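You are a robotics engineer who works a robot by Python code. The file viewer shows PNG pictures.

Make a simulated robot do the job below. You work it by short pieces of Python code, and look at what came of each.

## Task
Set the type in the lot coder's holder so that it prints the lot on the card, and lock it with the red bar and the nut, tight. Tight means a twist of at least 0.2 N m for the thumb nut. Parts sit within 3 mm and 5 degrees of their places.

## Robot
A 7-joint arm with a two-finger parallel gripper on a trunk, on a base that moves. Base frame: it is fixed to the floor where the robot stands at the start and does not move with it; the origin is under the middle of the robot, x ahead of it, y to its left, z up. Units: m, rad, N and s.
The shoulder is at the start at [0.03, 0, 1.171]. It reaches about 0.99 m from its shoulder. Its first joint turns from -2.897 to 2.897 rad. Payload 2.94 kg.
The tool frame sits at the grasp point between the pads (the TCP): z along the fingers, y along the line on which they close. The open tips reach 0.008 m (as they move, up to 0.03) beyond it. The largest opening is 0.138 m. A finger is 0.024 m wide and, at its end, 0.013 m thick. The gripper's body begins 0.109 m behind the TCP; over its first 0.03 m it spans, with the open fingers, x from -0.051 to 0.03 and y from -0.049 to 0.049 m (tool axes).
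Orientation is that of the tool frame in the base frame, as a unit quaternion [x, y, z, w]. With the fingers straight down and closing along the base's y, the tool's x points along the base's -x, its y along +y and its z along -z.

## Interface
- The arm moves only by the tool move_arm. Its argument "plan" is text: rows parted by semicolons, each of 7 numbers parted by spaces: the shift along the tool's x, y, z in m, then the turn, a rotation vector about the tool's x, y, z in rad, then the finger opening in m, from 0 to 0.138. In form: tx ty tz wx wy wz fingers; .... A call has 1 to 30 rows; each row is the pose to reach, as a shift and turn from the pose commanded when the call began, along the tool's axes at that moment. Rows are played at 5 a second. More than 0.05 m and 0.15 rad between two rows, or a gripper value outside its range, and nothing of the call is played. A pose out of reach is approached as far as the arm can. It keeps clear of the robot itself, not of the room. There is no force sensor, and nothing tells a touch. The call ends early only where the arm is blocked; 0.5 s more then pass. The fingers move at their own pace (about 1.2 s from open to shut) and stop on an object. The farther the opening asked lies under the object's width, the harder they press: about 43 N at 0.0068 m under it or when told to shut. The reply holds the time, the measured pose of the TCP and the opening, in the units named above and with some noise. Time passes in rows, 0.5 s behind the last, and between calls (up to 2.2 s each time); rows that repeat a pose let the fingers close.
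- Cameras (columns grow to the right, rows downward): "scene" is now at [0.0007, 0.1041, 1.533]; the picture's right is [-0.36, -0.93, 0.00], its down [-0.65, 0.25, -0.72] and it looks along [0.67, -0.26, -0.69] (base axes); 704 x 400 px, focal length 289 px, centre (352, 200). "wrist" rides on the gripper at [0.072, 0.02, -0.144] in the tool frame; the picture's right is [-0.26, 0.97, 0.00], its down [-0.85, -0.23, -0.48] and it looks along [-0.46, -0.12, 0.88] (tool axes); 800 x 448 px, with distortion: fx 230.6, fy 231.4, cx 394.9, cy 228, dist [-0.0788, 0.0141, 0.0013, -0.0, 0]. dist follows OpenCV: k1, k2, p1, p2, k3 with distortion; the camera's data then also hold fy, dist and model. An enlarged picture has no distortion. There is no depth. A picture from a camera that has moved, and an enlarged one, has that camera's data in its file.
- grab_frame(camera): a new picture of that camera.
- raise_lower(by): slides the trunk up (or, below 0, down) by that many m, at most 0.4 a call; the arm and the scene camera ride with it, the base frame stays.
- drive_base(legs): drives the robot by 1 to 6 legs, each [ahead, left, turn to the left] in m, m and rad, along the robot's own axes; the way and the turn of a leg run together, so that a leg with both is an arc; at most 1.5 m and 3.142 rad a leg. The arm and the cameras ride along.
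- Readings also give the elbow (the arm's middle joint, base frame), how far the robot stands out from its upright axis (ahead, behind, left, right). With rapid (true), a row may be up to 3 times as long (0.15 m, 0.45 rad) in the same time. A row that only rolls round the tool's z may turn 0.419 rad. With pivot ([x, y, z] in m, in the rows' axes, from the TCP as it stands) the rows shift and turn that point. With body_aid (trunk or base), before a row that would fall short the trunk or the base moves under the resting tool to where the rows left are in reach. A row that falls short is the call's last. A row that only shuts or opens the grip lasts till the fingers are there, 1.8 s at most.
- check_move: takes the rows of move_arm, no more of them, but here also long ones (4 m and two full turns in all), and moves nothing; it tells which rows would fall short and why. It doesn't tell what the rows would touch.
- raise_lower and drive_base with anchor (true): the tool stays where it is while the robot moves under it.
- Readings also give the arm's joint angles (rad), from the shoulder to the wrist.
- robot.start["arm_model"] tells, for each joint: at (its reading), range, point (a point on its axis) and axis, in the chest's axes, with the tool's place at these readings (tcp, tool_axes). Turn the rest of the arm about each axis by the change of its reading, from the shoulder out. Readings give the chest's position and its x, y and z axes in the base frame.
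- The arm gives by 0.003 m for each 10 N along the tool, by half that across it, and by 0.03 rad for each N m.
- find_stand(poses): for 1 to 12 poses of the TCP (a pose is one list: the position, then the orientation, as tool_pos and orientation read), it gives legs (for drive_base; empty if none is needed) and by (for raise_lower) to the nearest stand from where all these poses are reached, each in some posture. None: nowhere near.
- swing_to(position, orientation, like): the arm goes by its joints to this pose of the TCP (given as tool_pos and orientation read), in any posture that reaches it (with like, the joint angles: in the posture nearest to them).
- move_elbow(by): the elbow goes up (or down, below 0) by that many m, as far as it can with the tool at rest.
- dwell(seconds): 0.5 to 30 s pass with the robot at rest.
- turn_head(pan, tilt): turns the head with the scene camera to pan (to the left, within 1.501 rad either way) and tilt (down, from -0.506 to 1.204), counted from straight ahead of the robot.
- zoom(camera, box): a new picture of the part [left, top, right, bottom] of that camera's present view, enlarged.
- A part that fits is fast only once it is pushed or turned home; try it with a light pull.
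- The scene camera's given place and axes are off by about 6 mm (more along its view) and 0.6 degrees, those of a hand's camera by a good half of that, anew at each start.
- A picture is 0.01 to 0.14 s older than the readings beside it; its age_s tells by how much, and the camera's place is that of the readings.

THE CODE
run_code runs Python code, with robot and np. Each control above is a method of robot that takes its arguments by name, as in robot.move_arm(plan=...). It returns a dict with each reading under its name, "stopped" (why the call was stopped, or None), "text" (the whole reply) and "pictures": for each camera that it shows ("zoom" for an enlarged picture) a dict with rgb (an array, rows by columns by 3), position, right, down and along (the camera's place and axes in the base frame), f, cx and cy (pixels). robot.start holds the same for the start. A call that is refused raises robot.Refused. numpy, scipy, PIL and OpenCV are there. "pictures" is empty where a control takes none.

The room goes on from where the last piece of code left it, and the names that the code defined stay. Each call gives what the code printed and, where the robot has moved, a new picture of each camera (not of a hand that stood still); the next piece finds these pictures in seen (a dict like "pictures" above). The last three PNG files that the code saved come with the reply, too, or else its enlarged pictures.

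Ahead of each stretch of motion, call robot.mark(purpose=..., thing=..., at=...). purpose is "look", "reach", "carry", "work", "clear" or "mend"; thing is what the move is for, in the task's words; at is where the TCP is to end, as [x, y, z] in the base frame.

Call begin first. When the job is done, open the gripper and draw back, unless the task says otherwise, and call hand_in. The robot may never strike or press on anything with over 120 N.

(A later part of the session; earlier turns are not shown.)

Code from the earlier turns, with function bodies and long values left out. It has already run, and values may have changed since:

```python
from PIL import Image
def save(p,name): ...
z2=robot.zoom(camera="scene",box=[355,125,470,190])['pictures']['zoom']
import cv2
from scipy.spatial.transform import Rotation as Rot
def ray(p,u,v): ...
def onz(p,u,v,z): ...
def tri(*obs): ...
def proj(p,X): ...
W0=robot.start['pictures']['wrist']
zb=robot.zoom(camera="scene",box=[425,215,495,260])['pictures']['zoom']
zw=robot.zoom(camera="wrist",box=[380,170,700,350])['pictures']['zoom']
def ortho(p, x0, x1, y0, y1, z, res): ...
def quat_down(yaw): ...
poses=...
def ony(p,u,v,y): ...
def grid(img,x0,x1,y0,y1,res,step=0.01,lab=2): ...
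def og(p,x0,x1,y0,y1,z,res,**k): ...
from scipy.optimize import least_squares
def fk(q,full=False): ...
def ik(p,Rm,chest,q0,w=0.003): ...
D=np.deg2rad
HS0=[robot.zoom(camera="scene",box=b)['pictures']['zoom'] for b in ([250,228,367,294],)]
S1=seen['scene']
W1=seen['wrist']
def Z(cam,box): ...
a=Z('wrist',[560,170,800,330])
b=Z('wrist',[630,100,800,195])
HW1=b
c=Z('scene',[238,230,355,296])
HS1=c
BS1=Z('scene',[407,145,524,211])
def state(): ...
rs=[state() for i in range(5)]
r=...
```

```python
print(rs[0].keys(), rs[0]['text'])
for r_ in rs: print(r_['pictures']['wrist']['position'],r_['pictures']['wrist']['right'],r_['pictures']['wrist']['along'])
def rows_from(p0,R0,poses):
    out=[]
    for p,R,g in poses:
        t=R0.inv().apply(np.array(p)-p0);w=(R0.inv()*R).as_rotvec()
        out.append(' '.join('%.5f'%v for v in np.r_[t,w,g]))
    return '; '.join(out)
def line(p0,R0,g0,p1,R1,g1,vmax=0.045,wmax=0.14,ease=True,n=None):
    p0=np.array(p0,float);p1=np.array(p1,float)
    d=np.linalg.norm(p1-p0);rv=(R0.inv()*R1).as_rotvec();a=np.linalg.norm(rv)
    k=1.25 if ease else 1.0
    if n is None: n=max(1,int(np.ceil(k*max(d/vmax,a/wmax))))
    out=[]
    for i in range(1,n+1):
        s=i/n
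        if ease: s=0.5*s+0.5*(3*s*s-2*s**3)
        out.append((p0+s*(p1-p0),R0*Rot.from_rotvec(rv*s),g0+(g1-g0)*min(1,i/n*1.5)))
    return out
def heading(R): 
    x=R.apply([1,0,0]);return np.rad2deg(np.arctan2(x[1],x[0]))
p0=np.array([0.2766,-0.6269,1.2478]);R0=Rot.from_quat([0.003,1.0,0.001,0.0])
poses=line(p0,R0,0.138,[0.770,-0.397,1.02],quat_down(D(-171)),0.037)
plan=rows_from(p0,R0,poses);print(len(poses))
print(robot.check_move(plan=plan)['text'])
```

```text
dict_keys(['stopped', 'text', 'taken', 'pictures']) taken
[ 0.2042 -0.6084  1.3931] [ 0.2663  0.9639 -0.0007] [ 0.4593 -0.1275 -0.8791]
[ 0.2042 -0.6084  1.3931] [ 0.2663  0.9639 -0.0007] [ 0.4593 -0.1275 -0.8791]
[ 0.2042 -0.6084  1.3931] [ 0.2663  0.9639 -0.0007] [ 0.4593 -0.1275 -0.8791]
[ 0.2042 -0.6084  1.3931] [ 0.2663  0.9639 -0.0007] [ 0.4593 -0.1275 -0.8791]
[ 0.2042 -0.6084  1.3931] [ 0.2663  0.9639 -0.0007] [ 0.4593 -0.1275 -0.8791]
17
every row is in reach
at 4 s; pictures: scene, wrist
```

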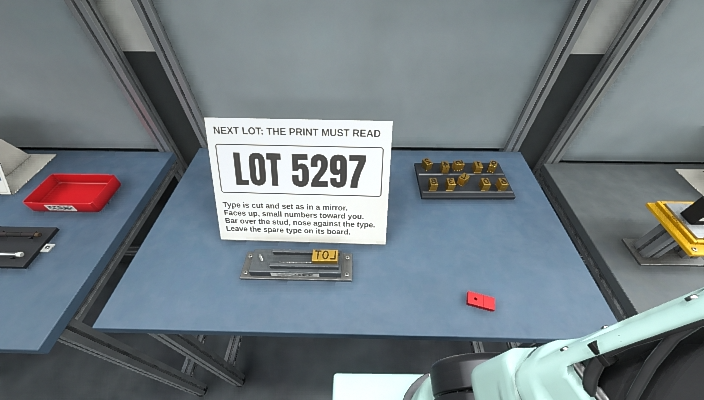

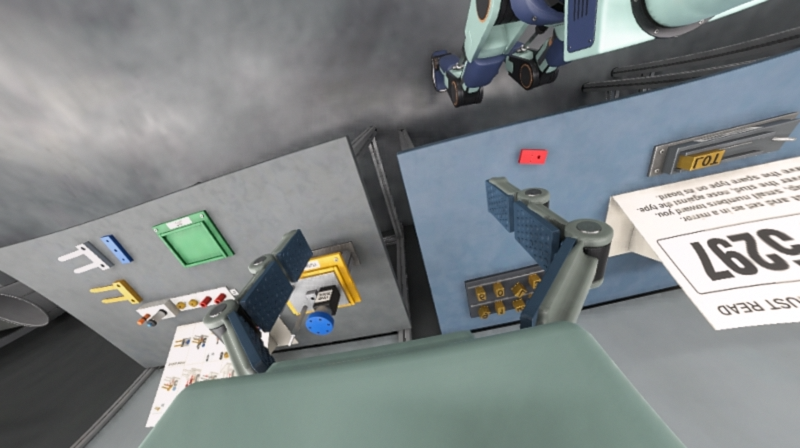

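```python
LOG=[]
CMD={'p':p0.copy(),'R':R0,'g':0.138}
def run(poses,**k):
    plan=rows_from(CMD['p'],CMD['R'],poses)
    r=robot.move_arm(plan=plan,**k)
    LOG.append(r)
    CMD['p'],CMD['R'],CMD['g']=np.array(poses[-1][0],float),poses[-1][1],poses[-1][2]
    Rm=Rot.from_quat(r['orientation'])
    print('t',r['t'],'stopped',r['stopped'],'pos',r['tool_pos'],'open',r['opening'],'head %.2f'%heading(Rm))
    print('  err mm',(np.array(r['tool_pos'])-CMD['p'])*1000,'rot err deg',np.rad2deg((Rm*CMD['R'].inv()).as_rotvec()),'q',r['joint angles'],'chest',r['chest position'])
    return r
robot.mark(purpose="reach",thing="type 5",at=[0.770,-0.397,1.02])
r=run(poses);print(r['text']);print(r['pictures'].keys())
```

```text
t 7.6 stopped None pos [0.7689, -0.4004, 1.0197] open 0.0371 head -171.28
  err mm [-1.1 -3.4 -0.3] rot err deg [ 0.1053  0.1232 -0.2817] q [0.506, 0.99, 0.503, 0.906, -0.428, 1.332, -0.262] chest [0.1105, -0.2067, 1.1709]
t: 7.6
tool_pos: [0.7689, -0.4004, 1.0197]
orientation: [-0.076, 0.997, 0.001, -0.001]
opening: 0.0371
joint angles: [0.506, 0.99, 0.503, 0.906, -0.428, 1.332, -0.262]
elbow: [0.4273, -0.3488, 1.3457]
joints allow a turn about the tool's z of: [3.491, -2.967]
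trunk travel left (down, up): [-0.392, 0.062]
robot x, y, heading: [0.109, -0.2082, -0.004]
stands out: [0.712, 0.283, 0.283, 0.283]
chest position: [0.1105, -0.2067, 1.1709]
chest axes: [[1.0, -0.0045, 0.0001], [0.0045, 1.0, 0.0], [-0.0001, 0.0, 1.0]]
head pan, tilt: [0.0, 0.85]
dict_keys([])
at 8 s; pictures: scene, wrist
```

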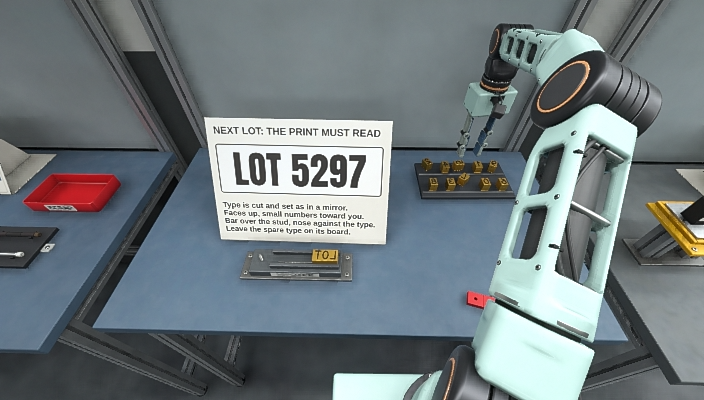

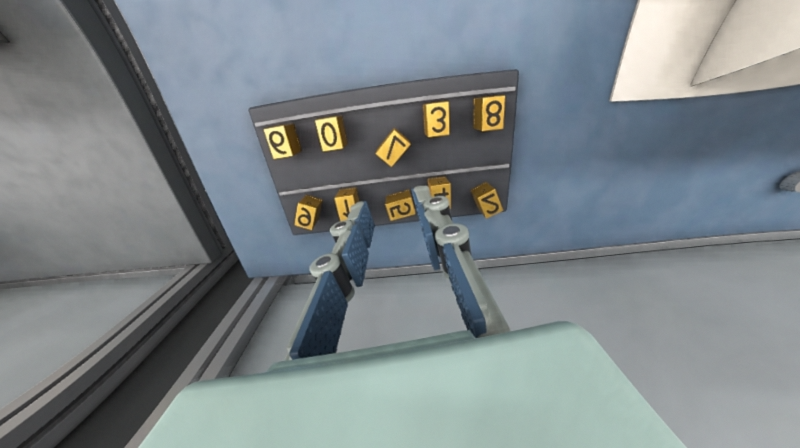

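```python
S2=seen['scene'];W2=seen['wrist']
N2=Z('wrist',[720,140,800,220]);save(N2,'z1.png')
B2=Z('wrist',[330,165,463,240]);save(B2,'z2.png')
F2=Z('scene',[420,110,537,176]);save(F2,'z3.png')
B2w=Z('wrist',[250,80,530,240])
print(onz(W2,792,180,0.91))
print({a:b for a,b in W2.items() if a!='rgb'})
```

```text
[0.817  0.0853 0.91  ]
{'position': array([ 0.695 , -0.3912,  1.1626]), 'right': array([0.1123, 0.9937, 0.0006]), 'down': array([ 0.8753, -0.0991,  0.4733]), 'along': array([ 0.4704, -0.0526, -0.8809]), 'f': 230.6, 'cx': 394.9, 'cy': 228.0, 'fy': 231.4, 'dist': array([-0.0788,  0.0141,  0.0013, -0.    ,  0.    ]), 'model': 'radial', 'age_s': 0.03}
at 8 s; pictures: z1.png, z2.png, z3.png
```

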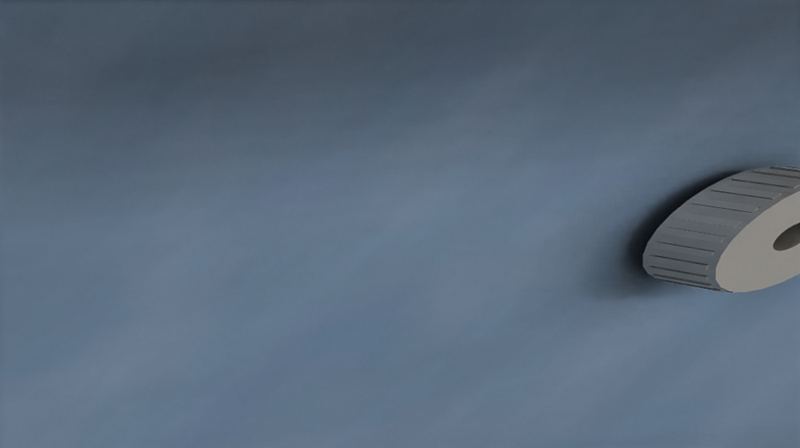

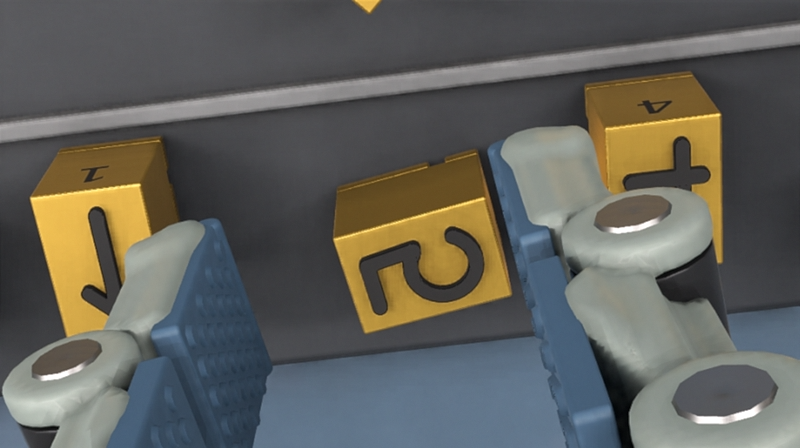

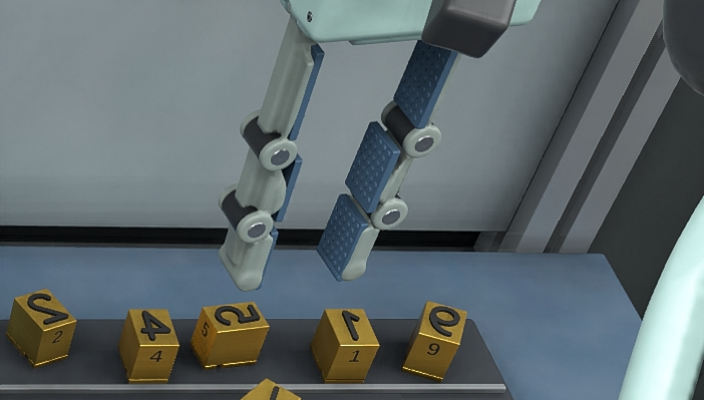

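```python
def crop(p,x0,y0,x1,y1,s=3,step=20,pts=None,gridlines=False):
    img=p['rgb'] if isinstance(p,dict) else p
    c=cv2.resize(np.ascontiguousarray(img[y0:y1,x0:x1]),None,fx=s,fy=s,interpolation=cv2.INTER_CUBIC)
    for x in range(int(np.ceil(x0/step)*step),x1,step):
        X=int((x-x0+0.5)*s);cv2.line(c,(X,0),(X,8),(0,255,0),1);cv2.putText(c,str(x),(X-12,20),0,0.38,(0,255,0),1)
    for y in range(int(np.ceil(y0/step)*step),y1,step):
        Y=int((y-y0+0.5)*s);cv2.line(c,(0,Y),(8,Y),(0,255,0),1);cv2.putText(c,str(y),(10,Y+4),0,0.38,(0,255,0),1)
    if pts is not None:
        for u,v in pts: cv2.drawMarker(c,(int((u-x0+0.5)*s),int((v-y0+0.5)*s)),(255,0,255),cv2.MARKER_CROSS,8,1)
    return c
def sv(img,n): Image.fromarray(img).save(n)
sv(crop(F2,180,170,480,390,4),'z1.png')
sv(crop(B2w,0,0,800,448,2,step=50),'z2.png')
sv(crop(BS1,0,0,704,400,2,step=50),'z3.png')
```

```text
at 8 s; pictures: z1.png, z2.png, z3.png
```

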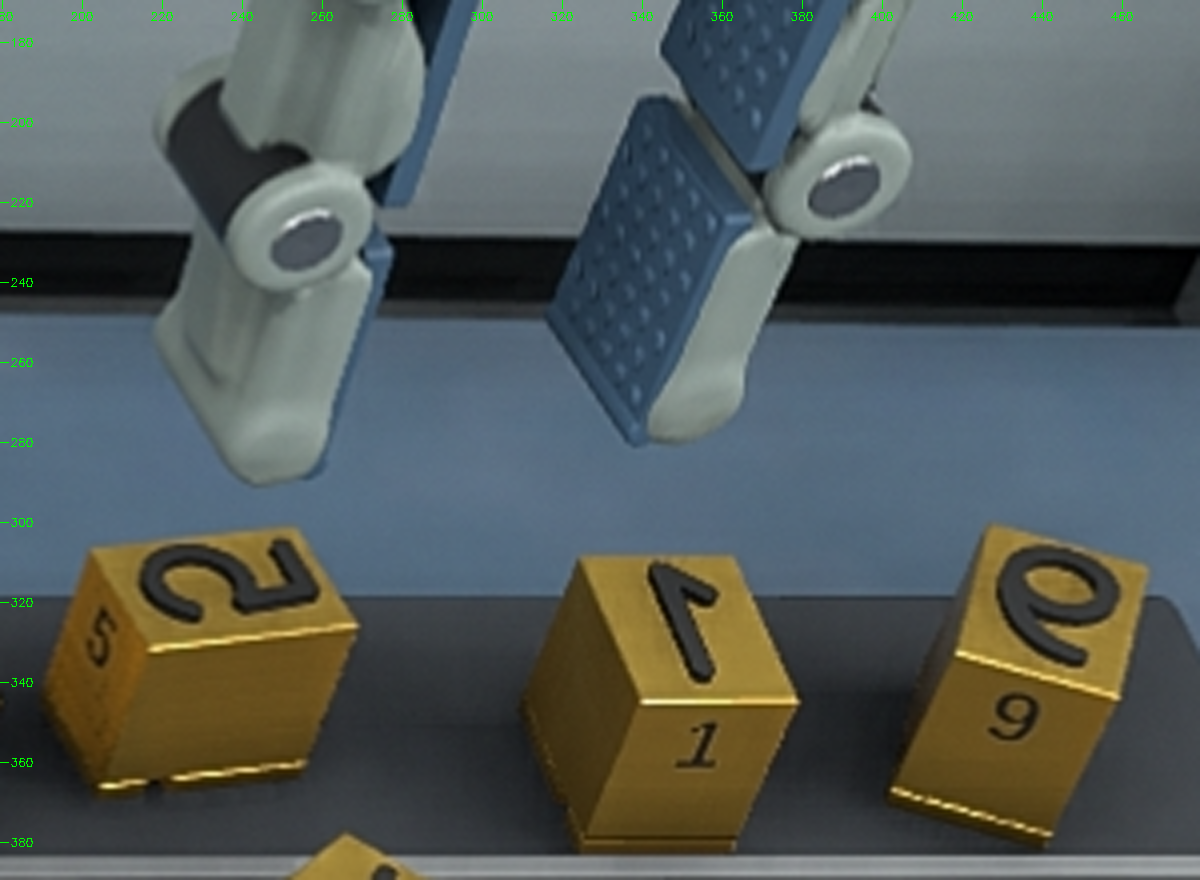

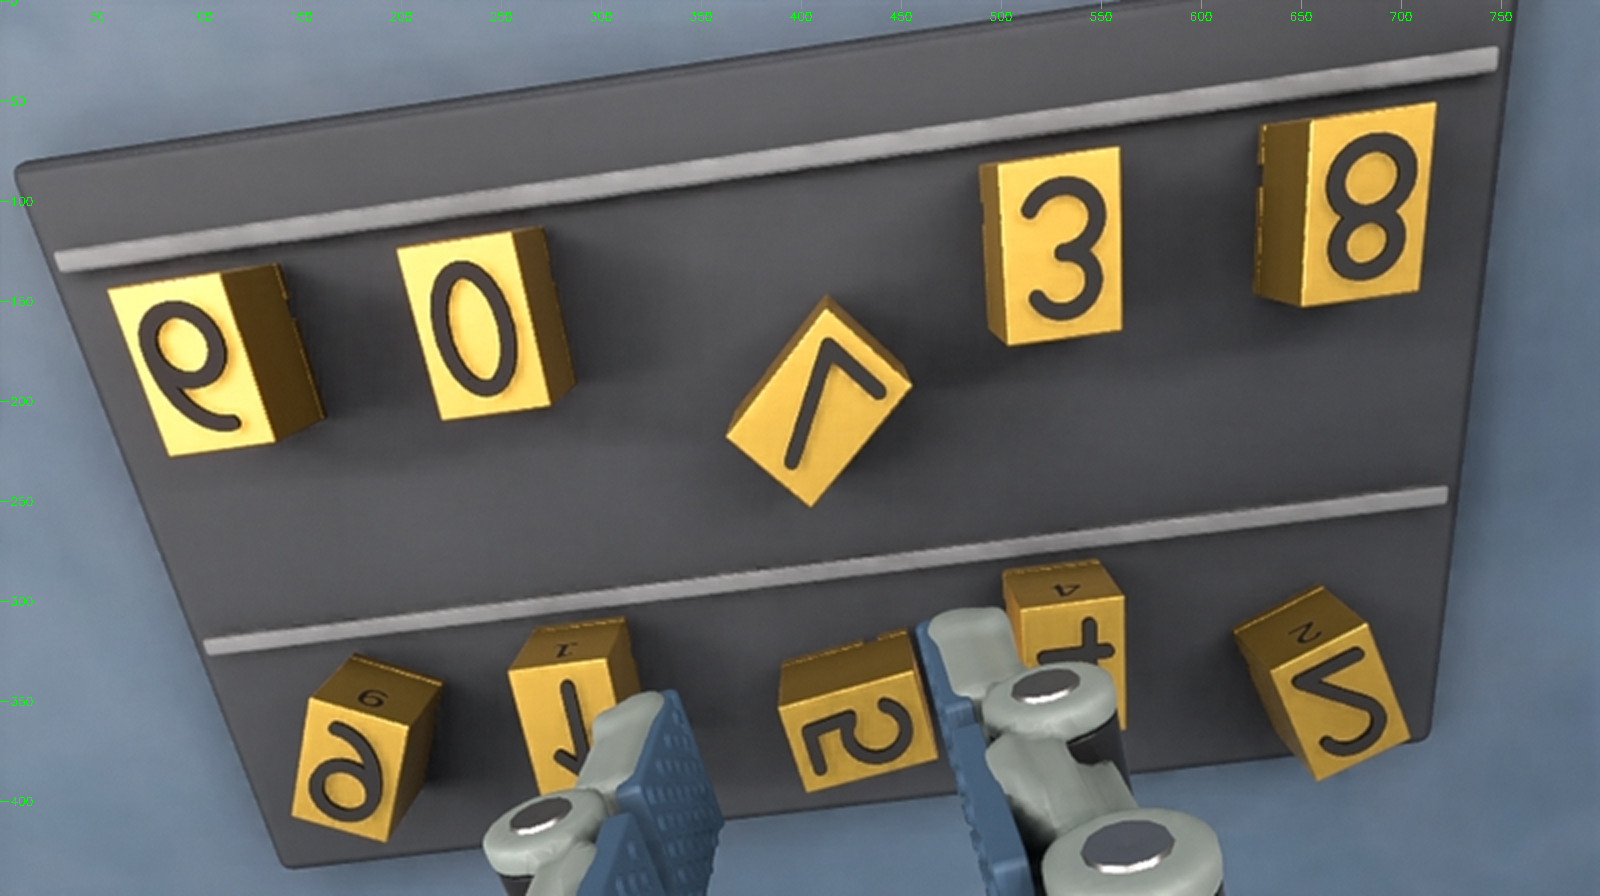

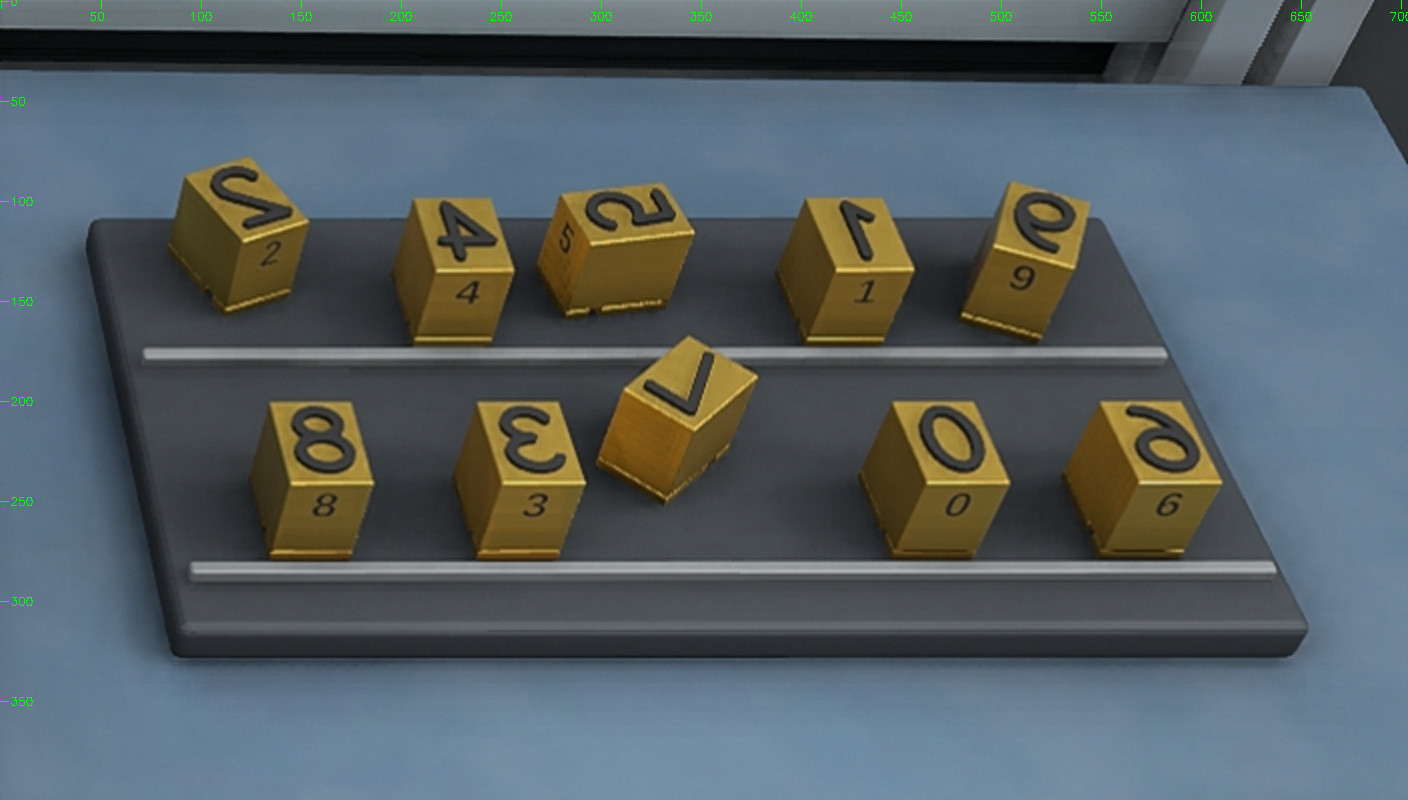

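```python
OBS=[]  # (picture, kind, station, name, u, v)
def add(p,kind,st,d,s=1,off=(0,0)):
    for n,(u,v) in d.items(): OBS.append((p,kind,st,n,off[0]+u/s,off[1]+v/s))
def ty(n,**k): return {n+a:b for a,b in k.items()}
d={}
for t in [ty('6',FL=(219,273),FR=(107,290),BR=(170,457),BL=(275,441)),ty('0',FL=(511,233),FR=(397,249),BR=(442,420),BL=(551,405)),ty('3',FL=(1120,146),FR=(997,164),BR=(1008,345),BL=(1122,329)),ty('8',FL=(1436,101),FR=(1310,120),BR=(1302,307),BL=(1419,290)),ty('7',FL=(726,436),FR=(810,507),BL=(826,308),BR=(913,384)),ty('9',FL=(407,725),FR=(312,697),BR=(291,814),BL=(386,842)),ty('2',FL=(1368,623),FR=(1274,668),BR=(1318,780),BL=(1411,738)),ty('5',FR=(918,671),FL=(938,757),BL=(806,792),BR=(778,708)),ty('1',FR=(508,668),FL=(603,655)),ty('4',FR=(1023,610),FL=(1125,596))]: d.update(t)
add(B2w,'w','W2',d,2)
d={}
for t in [ty('2',BL=(184,175),BR=(247,157),FR=(309,220),FL=(245,240)),ty('4',BL=(413,198),BR=(490,198),FR=(515,269),FL=(435,269)),ty('5',FL=(559,193),BL=(664,183),BR=(695,232),FR=(589,242)),ty('1',BL=(805,198),BR=(882,198),FR=(915,269),FL=(835,269)),ty('9',BL=(1009,182),BR=(1090,198),FR=(1075,266),FL=(993,249)),ty('8',BL=(270,402),BR=(351,402),FR=(375,482),FL=(291,482)),ty('3',BL=(475,402),BR=(557,402),FR=(586,482),FL=(502,482)),ty('7',FR=(689,336),FL=(758,376),BL=(695,429),BR=(624,387)),ty('0',BL=(892,401),BR=(974,401),FR=(1010,482),FL=(925,482)),ty('6',BL=(1100,401),BR=(1181,401),FR=(1222,482),FL=(1137,482))]: d.update(t)
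add(BS1,'s','S1',d,2)
d={}
for t in [ty('5',FL=(91,549),BL=(297,528),BR=(359,626),FR=(148,650)),ty('1',BL=(580,556),BR=(734,556),FR=(799,702),FL=(640,702)),ty('9',BL=(989,524),BR=(1149,567),FR=(1120,698),FL=(956,652)),{'kP':(306,241),'kM':(843,187),'tMp':(638,444),'tMm':(547,316)}]: d.update(t)
add(F2,'s','S2',d,4,(180,170))
add(F2,'s','S2',{'k2P':(279,155)})
add(B2,'w','W2',{'kP':(633,213),'kM':(66,359),'k2P':(724,392),'tMp':(217,220),'tMm':(271,370),'5FR':(486,178),'5FL':(511,294),'5BL':(365,333),'5BR':(333,238)})
d={}
for t in [ty('2',BL=(108,125),BR=(184,92),FR=(224,190),FL=(153,221)),ty('5',FL=(489,153),BL=(598,137),BR=(608,211),FR=(500,229)),ty('9',BL=(947,138),BR=(1019,168),FR=(972,265),FL=(901,234)),ty('7',FR=(566,363),FL=(617,419),BL=(535,491),BR=(483,437)),ty('8',BL=(138,451),BR=(217,451),FR=(216,561),FL=(139,561)),ty('6',BL=(932,457),BR=(1011,457),FR=(1010,566),FL=(932,566))]: d.update(t)
add(z2,'s','S0',{n:proj(z2,[0.82-v*0.00025,-0.26-u*0.00025,0.94])+0.5 for n,(u,v) in d.items()})
add(HS0[0],'s','S0',{'LBL':(416,60),'LBR':(548,28),'LFR':(563,70),'LFL':(427,104),'stud':(133,174),'sBL':(53,214),'sFL':(66,301),'sBR':(584,68),'sFR':(617,142)})
add(HS1,'s','S1',{'LBL':(451,119),'LBR':(601,122),'LFR':(600,186),'LFL':(444,182),'stud':(131,151),'sBL':(74,155),'sFL':(44,255),'sBR':(659,167),'sFR':(655,267)})
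add(HW1,'w','W1',{'LFR':(333,266),'LFL':(482,232),'LBL':(452,297),'LBR':(309,330),'stud':(772,187),'sFR':(169,245),'sBR':(141,335)})
add(zb,'s','S0',{'hole':(317,204)});add(zw,'w','W0',{'hole':(161,140),'stud':(682,111),'sFR':(437,122)})
CAL={'s':np.zeros(6),'w':np.zeros(6)}
def camR(p):
    M=np.stack([p['right'],p['down'],p['along']],1);u,_,vt=np.linalg.svd(M);return u@vt
def corr(p,kind,c=None,e=None):
    c=CAL[kind] if c is None else c
    if e is not None: c=c+e
    M=camR(p);q=dict(p);q['position']=np.array(p['position'])+M@c[:3]
    M=M@Rot.from_rotvec(c[3:]).as_matrix();q['right'],q['down'],q['along']=M.T
    return q
def BA(extra=None,verbose=True):
    names=sorted({o[3] for o in OBS if sum(1 for b in {(x[2]) for x in OBS if x[3]==o[3]})>1})
    ob=[o for o in OBS if o[3] in names];sts=sorted({o[2] for o in ob})
    X0=np.array([tri(*[(corr(o[0],o[1]),o[4],o[5]) for o in ob if o[3]==n])[0] for n in names])
    ni={n:i for i,n in enumerate(names)};si={s:i for i,s in enumerate(sts)}
    pics={}
    for o in ob: pics.setdefault(id(o[0]),[o[0],o[1],o[2],[],[]]);pics[id(o[0])][3].append(ni[o[3]]);pics[id(o[0])][4].append(o[4:6])
    ns=len(sts)
    def f(x,show=False):
        c={'s':x[:6],'w':x[6:12]};E=x[12:12+6*ns].reshape(-1,6);X=x[12+6*ns:].reshape(-1,3);res=[]
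        for p,k,st,idx,uv in pics.values():
            q=corr(p,k,c[k],E[si[st]]);Y=X[idx]-q['position'];d=Y@q['along']
            e=np.stack([q['cx']+q['f']*(Y@q['right'])/d,q['cy']+q['f']*(Y@q['down'])/d],1)-np.array(uv)
            if show: print(st,'rms %.2f'%np.sqrt((e**2).mean()),'worst',names[idx[np.argmax(np.abs(e).max(1))]],np.abs(e).max().round(1))
            res.append(e.ravel()/1.0)
        res+= [c['s']/np.array([.004,.004,.007,.008,.008,.008]),c['w']/np.array([.0025,.0025,.004,.004,.004,.004]),(E/np.array([.0003]*3+[.0007]*3)).ravel()]
        if extra: res.append(extra({n:X[i] for n,i in ni.items()}))
        return np.concatenate(res)
    x0=np.r_[CAL['s'],CAL['w'],np.zeros(6*ns),X0.ravel()]
    s=least_squares(f,x0,x_scale=0.001,loss='soft_l1',f_scale=2.0)
    f(s.x,verbose);CAL['s'],CAL['w']=s.x[:6],s.x[6:12]
    cov=np.linalg.inv(s.jac.T@s.jac);print('cal',CAL,'sd',np.sqrt(np.diag(cov))[:12])
    return {n:s.x[12+6*ns:].reshape(-1,3)[i] for n,i in ni.items()}
P=BA()
for n,v in P.items(): print(n,v)
pt=np.array(LOG[0]['tool_pos']);Rt=Rot.from_quat(LOG[0]['orientation'])
for n in ('kP','kM','k2P','tMp','tMm'): print(n,Rt.inv().apply(P[n]-pt))
```

```text
W2 rms 0.87 worst 5FR 6.9
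S1 rms 0.50 worst 5FR 2.1
S2 rms 0.79 worst tMp 2.8
W2 rms 1.11 worst 5FR 3.8
S0 rms 0.47 worst 5FR 1.7
S0 rms 1.92 worst LFL 4.9
S1 rms 0.74 worst LBR 1.5
W1 rms 1.03 worst LBR 2.2
S0 rms 0.13 worst hole 0.2
W0 rms 1.00 worst stud 1.9
cal {'s': array([ 0.0028,  0.0012,  0.0044,  0.0095, -0.0108, -0.0077]), 'w': array([ 0.0009,  0.0008, -0.0011, -0.0001,  0.0005,  0.0066])} sd [0.0023 0.0027 0.0032 0.0024 0.0027 0.0033 0.0021 0.0021 0.0033 0.0026
 0.0023 0.0028]
0BL [ 0.7246 -0.4421  0.94  ]
0BR [ 0.7248 -0.4619  0.9399]
0FL [ 0.6973 -0.4425  0.9398]
0FR [ 0.6973 -0.462   0.9399]
1BL [ 0.4286 -0.2429  1.2554]
1BR [ 0.4248 -0.2497  1.2587]
1FL [ 0.7712 -0.4418  0.9405]
1FR [ 0.7714 -0.4612  0.9407]
2BL [ 0.8079 -0.2847  0.9395]
2BR [ 0.8152 -0.3027  0.9398]
2FL [ 0.7821 -0.2958  0.9402]
2FR [ 0.7892 -0.3133  0.9407]
3BL [ 0.7241 -0.3422  0.9396]
3BR [ 0.7243 -0.3618  0.9396]
3FL [ 0.6965 -0.3425  0.9401]
3FR [ 0.6967 -0.3623  0.94  ]
4FL [ 0.7714 -0.3419  0.9402]
4FR [ 0.7715 -0.3615  0.9405]
5BL [ 0.8052 -0.4071  0.9401]
5BR [ 0.7861 -0.4103  0.94  ]
5FL [ 0.8007 -0.3799  0.94  ]
5FR [ 0.7781 -0.3822  0.942 ]
6BL [ 0.7248 -0.4922  0.9401]
6BR [ 0.7253 -0.5119  0.9398]
6FL [ 0.6974 -0.4923  0.94  ]
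6FR [ 0.6977 -0.5121  0.9399]
7BL [ 0.7147 -0.3923  0.94  ]
7BR [ 0.7286 -0.3787  0.9403]
7FL [ 0.7334 -0.4125  0.9399]
7FR [ 0.7476 -0.3993  0.94  ]
8BL [ 0.7237 -0.2924  0.9399]
8BR [ 0.724  -0.312   0.9399]
8FL [ 0.6961 -0.2928  0.9399]
8FR [ 0.6964 -0.3124  0.9399]
9BL [ 0.8066 -0.4962  0.9396]
9BR [ 0.7969 -0.5128  0.9415]
9FL [ 0.781  -0.4841  0.94  ]
9FR [ 0.7726 -0.5012  0.9407]
LBL [0.4703 0.0185 0.9569]
LBR [ 0.4686 -0.0387  0.9573]
LFL [0.4432 0.0192 0.9569]
LFR [ 0.4414 -0.0386  0.9575]
hole [ 0.3764 -0.3394  0.9121]
k2P [ 0.7513 -0.3694  1.0677]
kM [ 0.7615 -0.4343  1.0276]
kP [ 0.7515 -0.3704  1.0276]
sBL [0.4813 0.1773 0.91  ]
sBR [ 0.477 -0.059  0.911]
sFL [0.4361 0.1775 0.9114]
sFR [ 0.4331 -0.0585  0.9109]
stud [0.4583 0.1395 0.9509]
tMm [ 0.7845 -0.4174  0.991 ]
tMp [ 0.761  -0.4211  0.9907]
kP [ 0.0126  0.0323 -0.0078]
kM [ 0.0125 -0.0324 -0.008 ]
k2P [ 0.0128  0.0334 -0.0479]
tMp [ 0.0109 -0.0193  0.0289]
tMm [-0.0129 -0.0193  0.0286]
at 8 s; pictures: none, as the robot has not moved
```

```python
OBS=[o for o in OBS if not (o[3]=='5FR' and o[1]=='w') and o[3] not in ('1BL','1BR') and not(o[3]=='LFL' and o[2]=='S0')]
def fing(Pn):
    a={n:Rt.inv().apply(Pn[n]-pt) for n in ('kP','kM','tMp','tMm')}
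    return np.array([(a['kP'][1]+a['kM'][1])/0.0005,(a['tMp'][0]+a['tMm'][0])/0.001])
P=BA(fing)
for n in ('kP','kM','k2P','tMp','tMm'): print(n,Rt.inv().apply(P[n]-pt))
pairs=[(robot.start['tool_pos'],robot.start['orientation'],W0),([0.2767,-0.6271,1.2477],[0.003,1,0.001,0],W1),(LOG[0]['tool_pos'],LOG[0]['orientation'],W2)]
for p_,q_,w_ in pairs:
    R_=Rot.from_quat(q_);print(R_.inv().apply(w_['position']-np.array(p_)),np.rad2deg((R_.inv()*Rot.from_matrix(camR(w_))).as_rotvec()), camR(w_).T@(np.array(p_)-w_['position']))
def typose(n):
    c=np.array([P[n+k] for k in ('FL','FR','BR','BL')]);up=(c[2]+c[3]-c[0]-c[1])/2;lf=(c[0]+c[3]-c[1]-c[2])/2
    return c.mean(0),np.rad2deg(np.arctan2(up[1],up[0])),np.rad2deg(np.arctan2(lf[1],lf[0]))-90,np.linalg.norm(up),np.linalg.norm(lf)
for n in '5297380': print(n,typose(n))
sv(crop(B2,300,120,560,360,4),'z1.png')
```

```text
W2 rms 0.31 worst 1FL 1.7
S1 rms 0.41 worst 9FL 1.5
S2 rms 0.73 worst tMp 2.5
W2 rms 0.24 worst 5FL 0.5
S0 rms 0.38 worst 7FR 0.8
S0 rms 1.31 worst LFR 3.1
S1 rms 0.66 worst LBR 1.5
W1 rms 0.88 worst LBR 2.0
S0 rms 0.10 worst hole 0.1
W0 rms 0.96 worst stud 1.8
cal {'s': array([ 0.0023,  0.0025,  0.0035,  0.0104, -0.0099, -0.009 ]), 'w': array([ 0.0009,  0.0005, -0.0019,  0.0001, -0.0005,  0.006 ])} sd [0.002  0.0027 0.003  0.0024 0.0024 0.003  0.0006 0.0015 0.0027 0.0026
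 0.0021 0.0024]
kP [ 0.0135  0.0323 -0.0084]
kM [ 0.0134 -0.0323 -0.0088]
k2P [ 0.0135  0.0334 -0.0484]
tMp [ 0.0118 -0.0193  0.0281]
tMm [-0.0119 -0.0192  0.0278]
[ 0.071   0.0177 -0.1454] [-19.7042 -26.0433 102.7633] [ 0.0019 -0.0046  0.1627]
[ 0.0726  0.0186 -0.1454] [-19.8328 -26.1724 102.6129] [ 0.0014 -0.0035  0.1635]
[ 0.0719  0.0206 -0.1427] [-19.8242 -26.0183 102.7193] [-0.0009 -0.002   0.1611]
5 (array([ 0.7922, -0.3951,  0.941 ]), np.float64(-79.66695620783929), np.float64(-82.12567636195308), np.float64(0.028188711675196942), np.float64(0.019857013678570425))
2 (array([ 0.7978, -0.2993,  0.9405]), np.float64(22.73632329474609), np.float64(21.941723760792442), np.float64(0.02808872231225821), np.float64(0.019091524706545876))
9 (array([ 0.7883, -0.4986,  0.9415]), np.float64(-25.31503938954366), np.float64(-28.149037515797474), np.float64(0.027473609869904117), np.float64(0.01916597241299938))
7 (array([ 0.7302, -0.3959,  0.9407]), np.float64(132.78306114334774), np.float64(-226.27626328011635), np.float64(0.027746197728326753), np.float64(0.019355558841859476))
3 (array([ 0.7096, -0.3524,  0.9403]), np.float64(0.8877320297919545), np.float64(0.5890523484768693), np.float64(0.027622204442406324), np.float64(0.019699952462479204))
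8 (array([ 0.7092, -0.3026,  0.9403]), np.float64(0.8231623116855498), np.float64(0.8255100877920825), np.float64(0.02764249713702539), np.float64(0.019626782758860938))
0 (array([ 0.7102, -0.4523,  0.9406]), np.float64(0.49254779990918945), np.float64(0.4087981214900509), np.float64(0.027395406656151196), np.float64(0.019625761707705882))
at 8 s; pictures: z1.png
```

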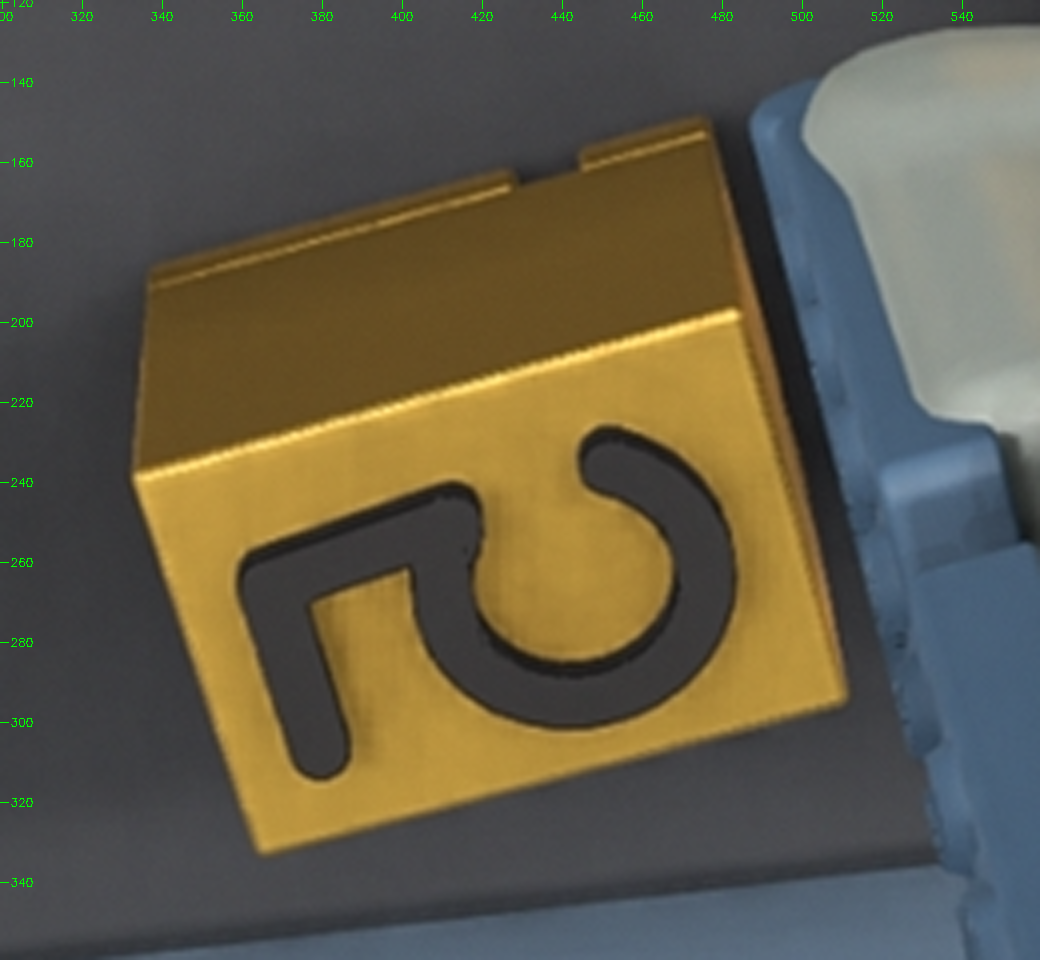

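```python
W2c=corr(W2,'w')
TC_R=Rt.inv()*Rot.from_matrix(camR(W2c));TC_p=Rt.inv().apply(W2c['position']-pt)
def tool_from(w):
    c=corr(w,'w');R=Rot.from_matrix(camR(c))*TC_R.inv();return c['position']-R.apply(TC_p),R
print(TC_p,S1['position'],S2['position'])
def rect(p,kind,z,FL,FR,BR,BL):
    q=corr(p,kind);c=np.array([onz(q,*uv,z) for uv in (FL,FR,BR,BL)])
    up=(c[2]+c[3]-c[0]-c[1])/2;lf=(c[0]+c[3]-c[1]-c[2])/2
    a=np.arctan2(up[1],up[0]);b=np.arctan2(-lf[0],lf[1])
    h=np.angle(np.exp(1j*a)*np.linalg.norm(up)+np.exp(1j*b)*np.linalg.norm(lf))
    print('centre',c.mean(0),'head %.2f (%.2f %.2f) size %.4f %.4f'%(np.rad2deg(h),np.rad2deg(a),np.rad2deg(b),np.linalg.norm(up),np.linalg.norm(lf)))
    return c.mean(0),h
c5,h5=rect(B2,'w',0.9405,(511.5,294.5),(485,197.5),(332.5,238),(365,333.5))
def left(h): return np.array([-np.sin(h),np.cos(h),0])
def fwd(h): return np.array([np.cos(h),np.sin(h),0])
CMD['p'],CMD['R']=tool_from(W2);CMD['g']=0.037
G5=c5+0.0035*left(h5);G5[2]=0.976;R5=quat_down(h5-np.pi/2)
robot.mark(purpose="reach",thing="type 5",at=list(G5))
r=run(line(CMD['p'],CMD['R'],0.033,G5,R5,0.033,vmax=0.02))
```

```text
[ 0.0722  0.0216 -0.1446] [ 0.1136 -0.0721  1.5259] [ 0.1135 -0.0721  1.5257]
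centre [ 0.7927 -0.3953  0.9405] head -80.55 (-80.65 -80.41) size 0.0277 0.0195
t 8.8 stopped None pos [0.7961, -0.3926, 0.9763] open 0.0333 head -170.24
  err mm [-0.0456  2.0959  0.3   ] rot err deg [-0.4286 -0.3805  0.3046] q [0.442, 1.117, 0.478, 0.766, -0.447, 1.325, -0.279] chest [0.1104, -0.2067, 1.1709]
at 9 s; pictures: scene, wrist
```

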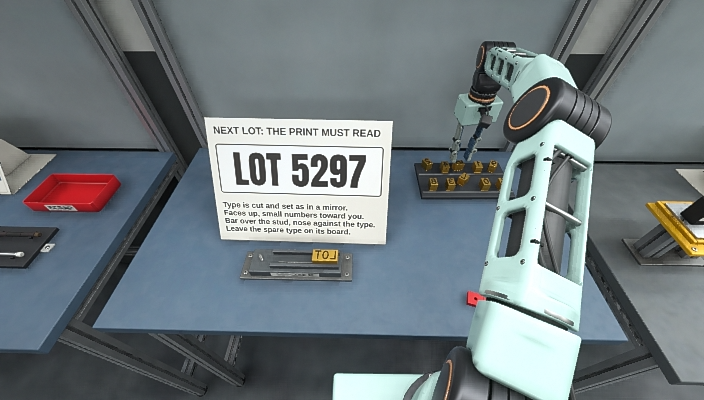

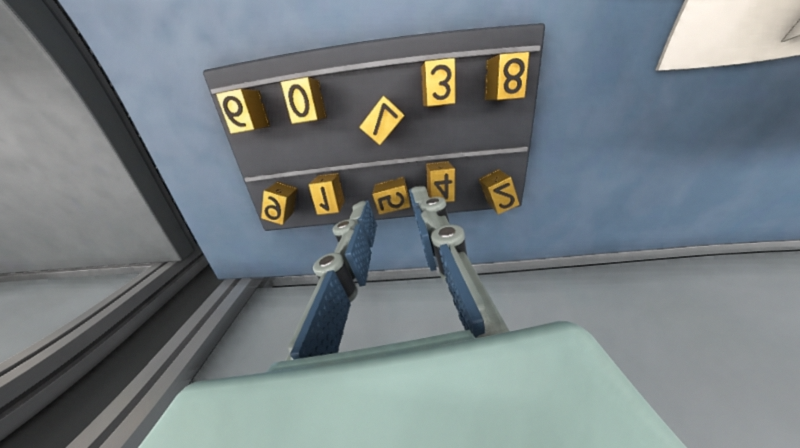

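```python
W3=seen['wrist'];S3=seen['scene']
B3=Z('wrist',[330,150,463,225]);F3=Z('scene',[420,125,537,191]);B3w=Z('wrist',[210,40,540,230])
p_,R_=tool_from(W3);print('tool from cam',p_,heading(R_),np.rad2deg((R_*CMD['R'].inv()).as_rotvec()))
q=corr(B3,'w');pts=[proj(q,P['5'+k]) for k in ('FL','BL','BR')]+[proj(q,P['4'+k]) for k in ('FL','FR')]
sv(crop(B3,0,0,800,448,2,50,pts),'z1.png')
q=corr(B3w,'w');pts=[proj(q,P[n]) for n in P if n[0] in '0123456789']
sv(crop(B3w,0,0,800,448,2,50,pts),'z2.png')
sv(crop(F3,100,50,400,300,4,20),'z3.png')
```

```text
tool from cam [ 0.7954 -0.394   0.9784] -170.28705981170125 [-0.3519 -0.2625  0.2611]
at 9 s; pictures: z1.png, z2.png, z3.png
```

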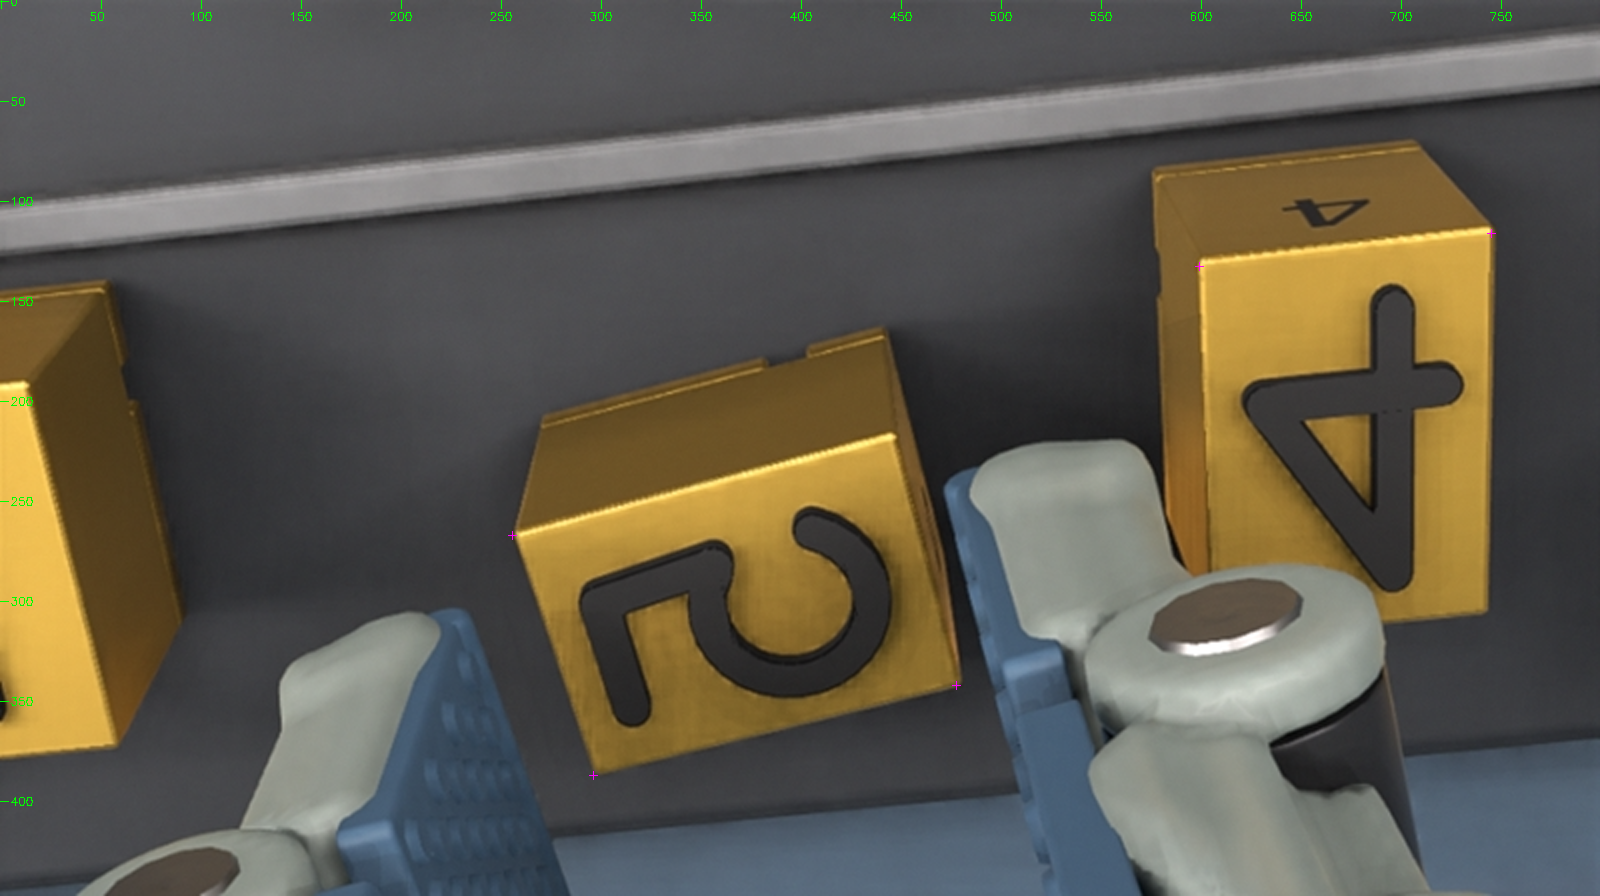

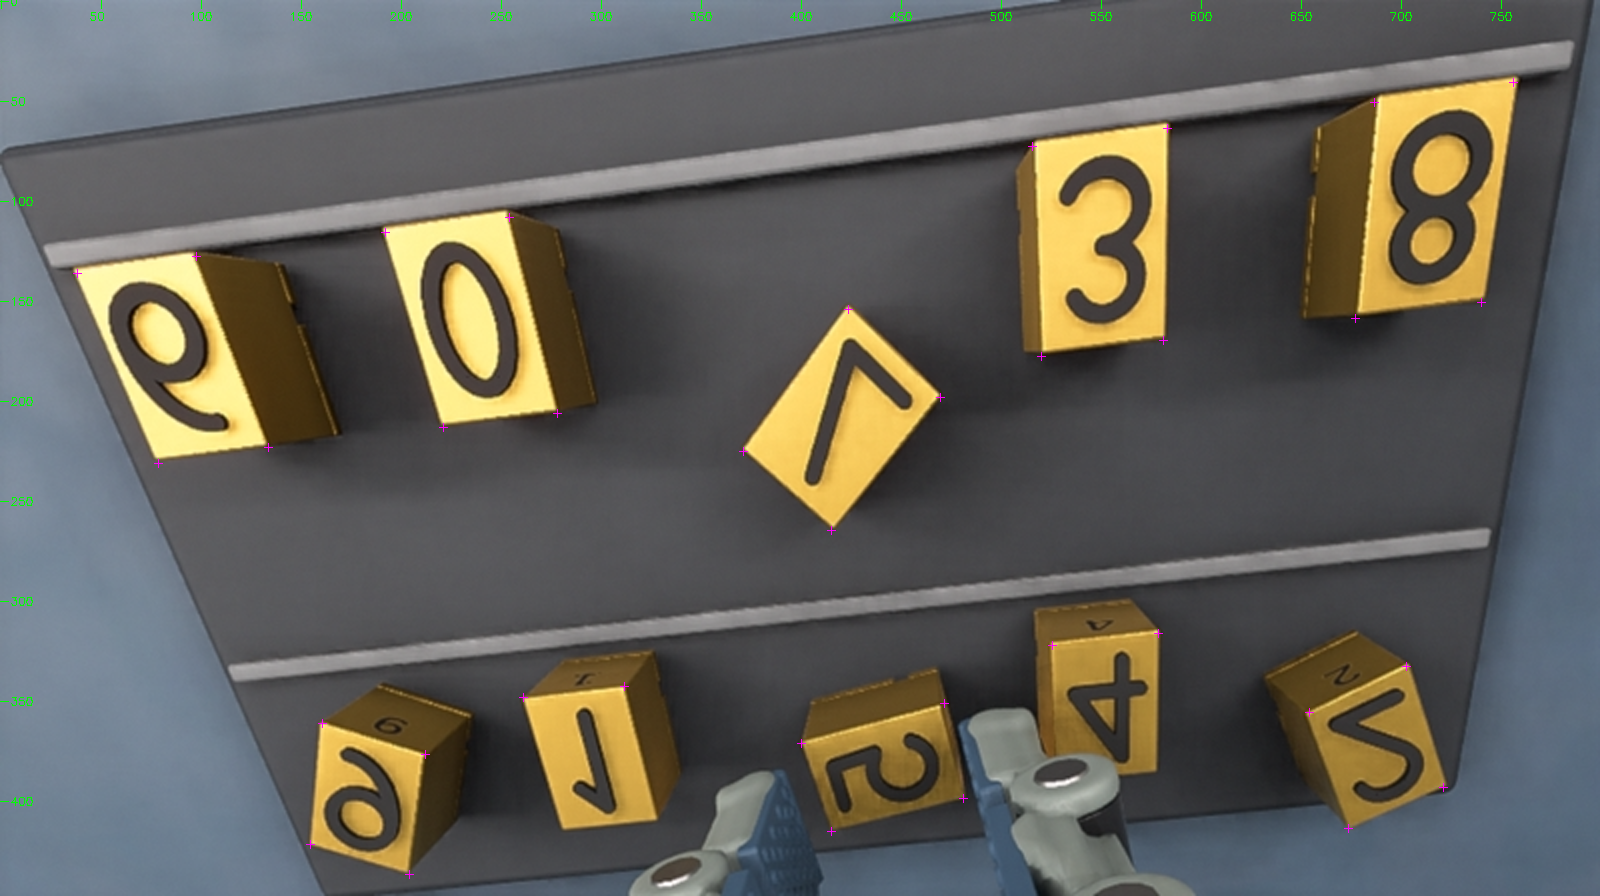

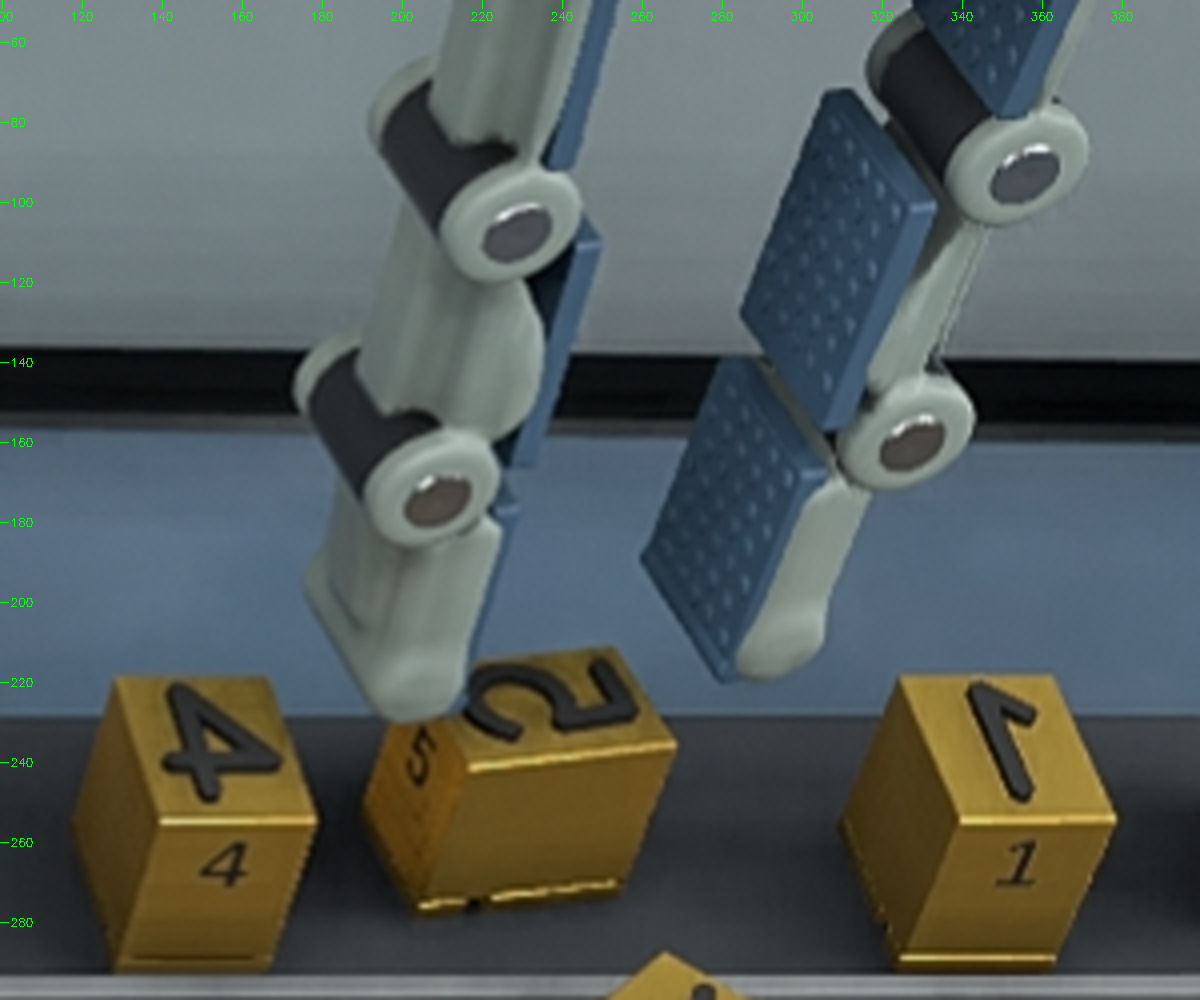

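```python
def sync(w=None):
    CMD['p'],CMD['R']=tool_from(w if w is not None else robot.grab_frame(camera='wrist')['pictures']['wrist'])
    return CMD['p'],CMD['R']
sync(W3)
G5[2]=0.955
robot.mark(purpose="reach",thing="type 5",at=list(G5))
poses=line(CMD['p'],CMD['R'],0.033,G5,R5,0.033,n=3)+[(G5,R5,0.033),(G5,R5,0.018)]
r=run(poses)
```

```text
t 10.4 stopped None pos [0.7972, -0.3933, 0.9528] open 0.0281 head -170.24
  err mm [ 1.0544  1.3959 -2.2   ] rot err deg [0.219  0.1331 0.3046] q [0.44, 1.155, 0.473, 0.761, -0.445, 1.304, -0.283] chest [0.1106, -0.2068, 1.1709]
at 10 s; pictures: scene, wrist
```

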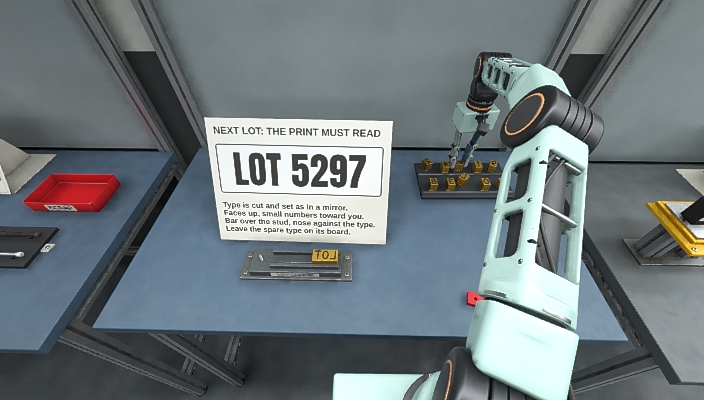

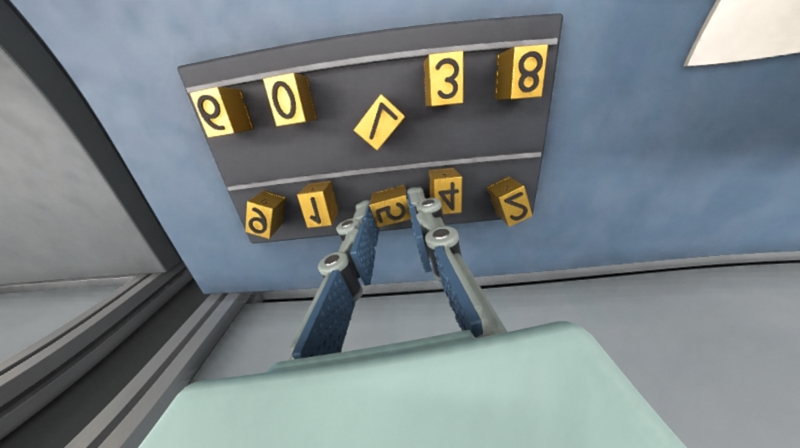

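```python
W4=seen['wrist']
B4=Z('wrist',[330,160,463,235]);F4=Z('scene',[420,125,537,191]);B4w=Z('wrist',[180,30,560,245])
p_,R_=tool_from(W4);print('tool from cam',p_,heading(R_),np.rad2deg((R_*CMD['R'].inv()).as_rotvec()))
sv(crop(B4,200,120,600,400,4,20),'z1.png')
sv(crop(HS1,0,80,704,330,2,50),'z2.png')
sv(crop(HW1,60,40,800,380,2,50),'z3.png')
```

```text
tool from cam [ 0.7974 -0.3933  0.955 ] -170.22538913058057 [0.2227 0.0943 0.3233]
at 10 s; pictures: z1.png, z2.png, z3.png
```

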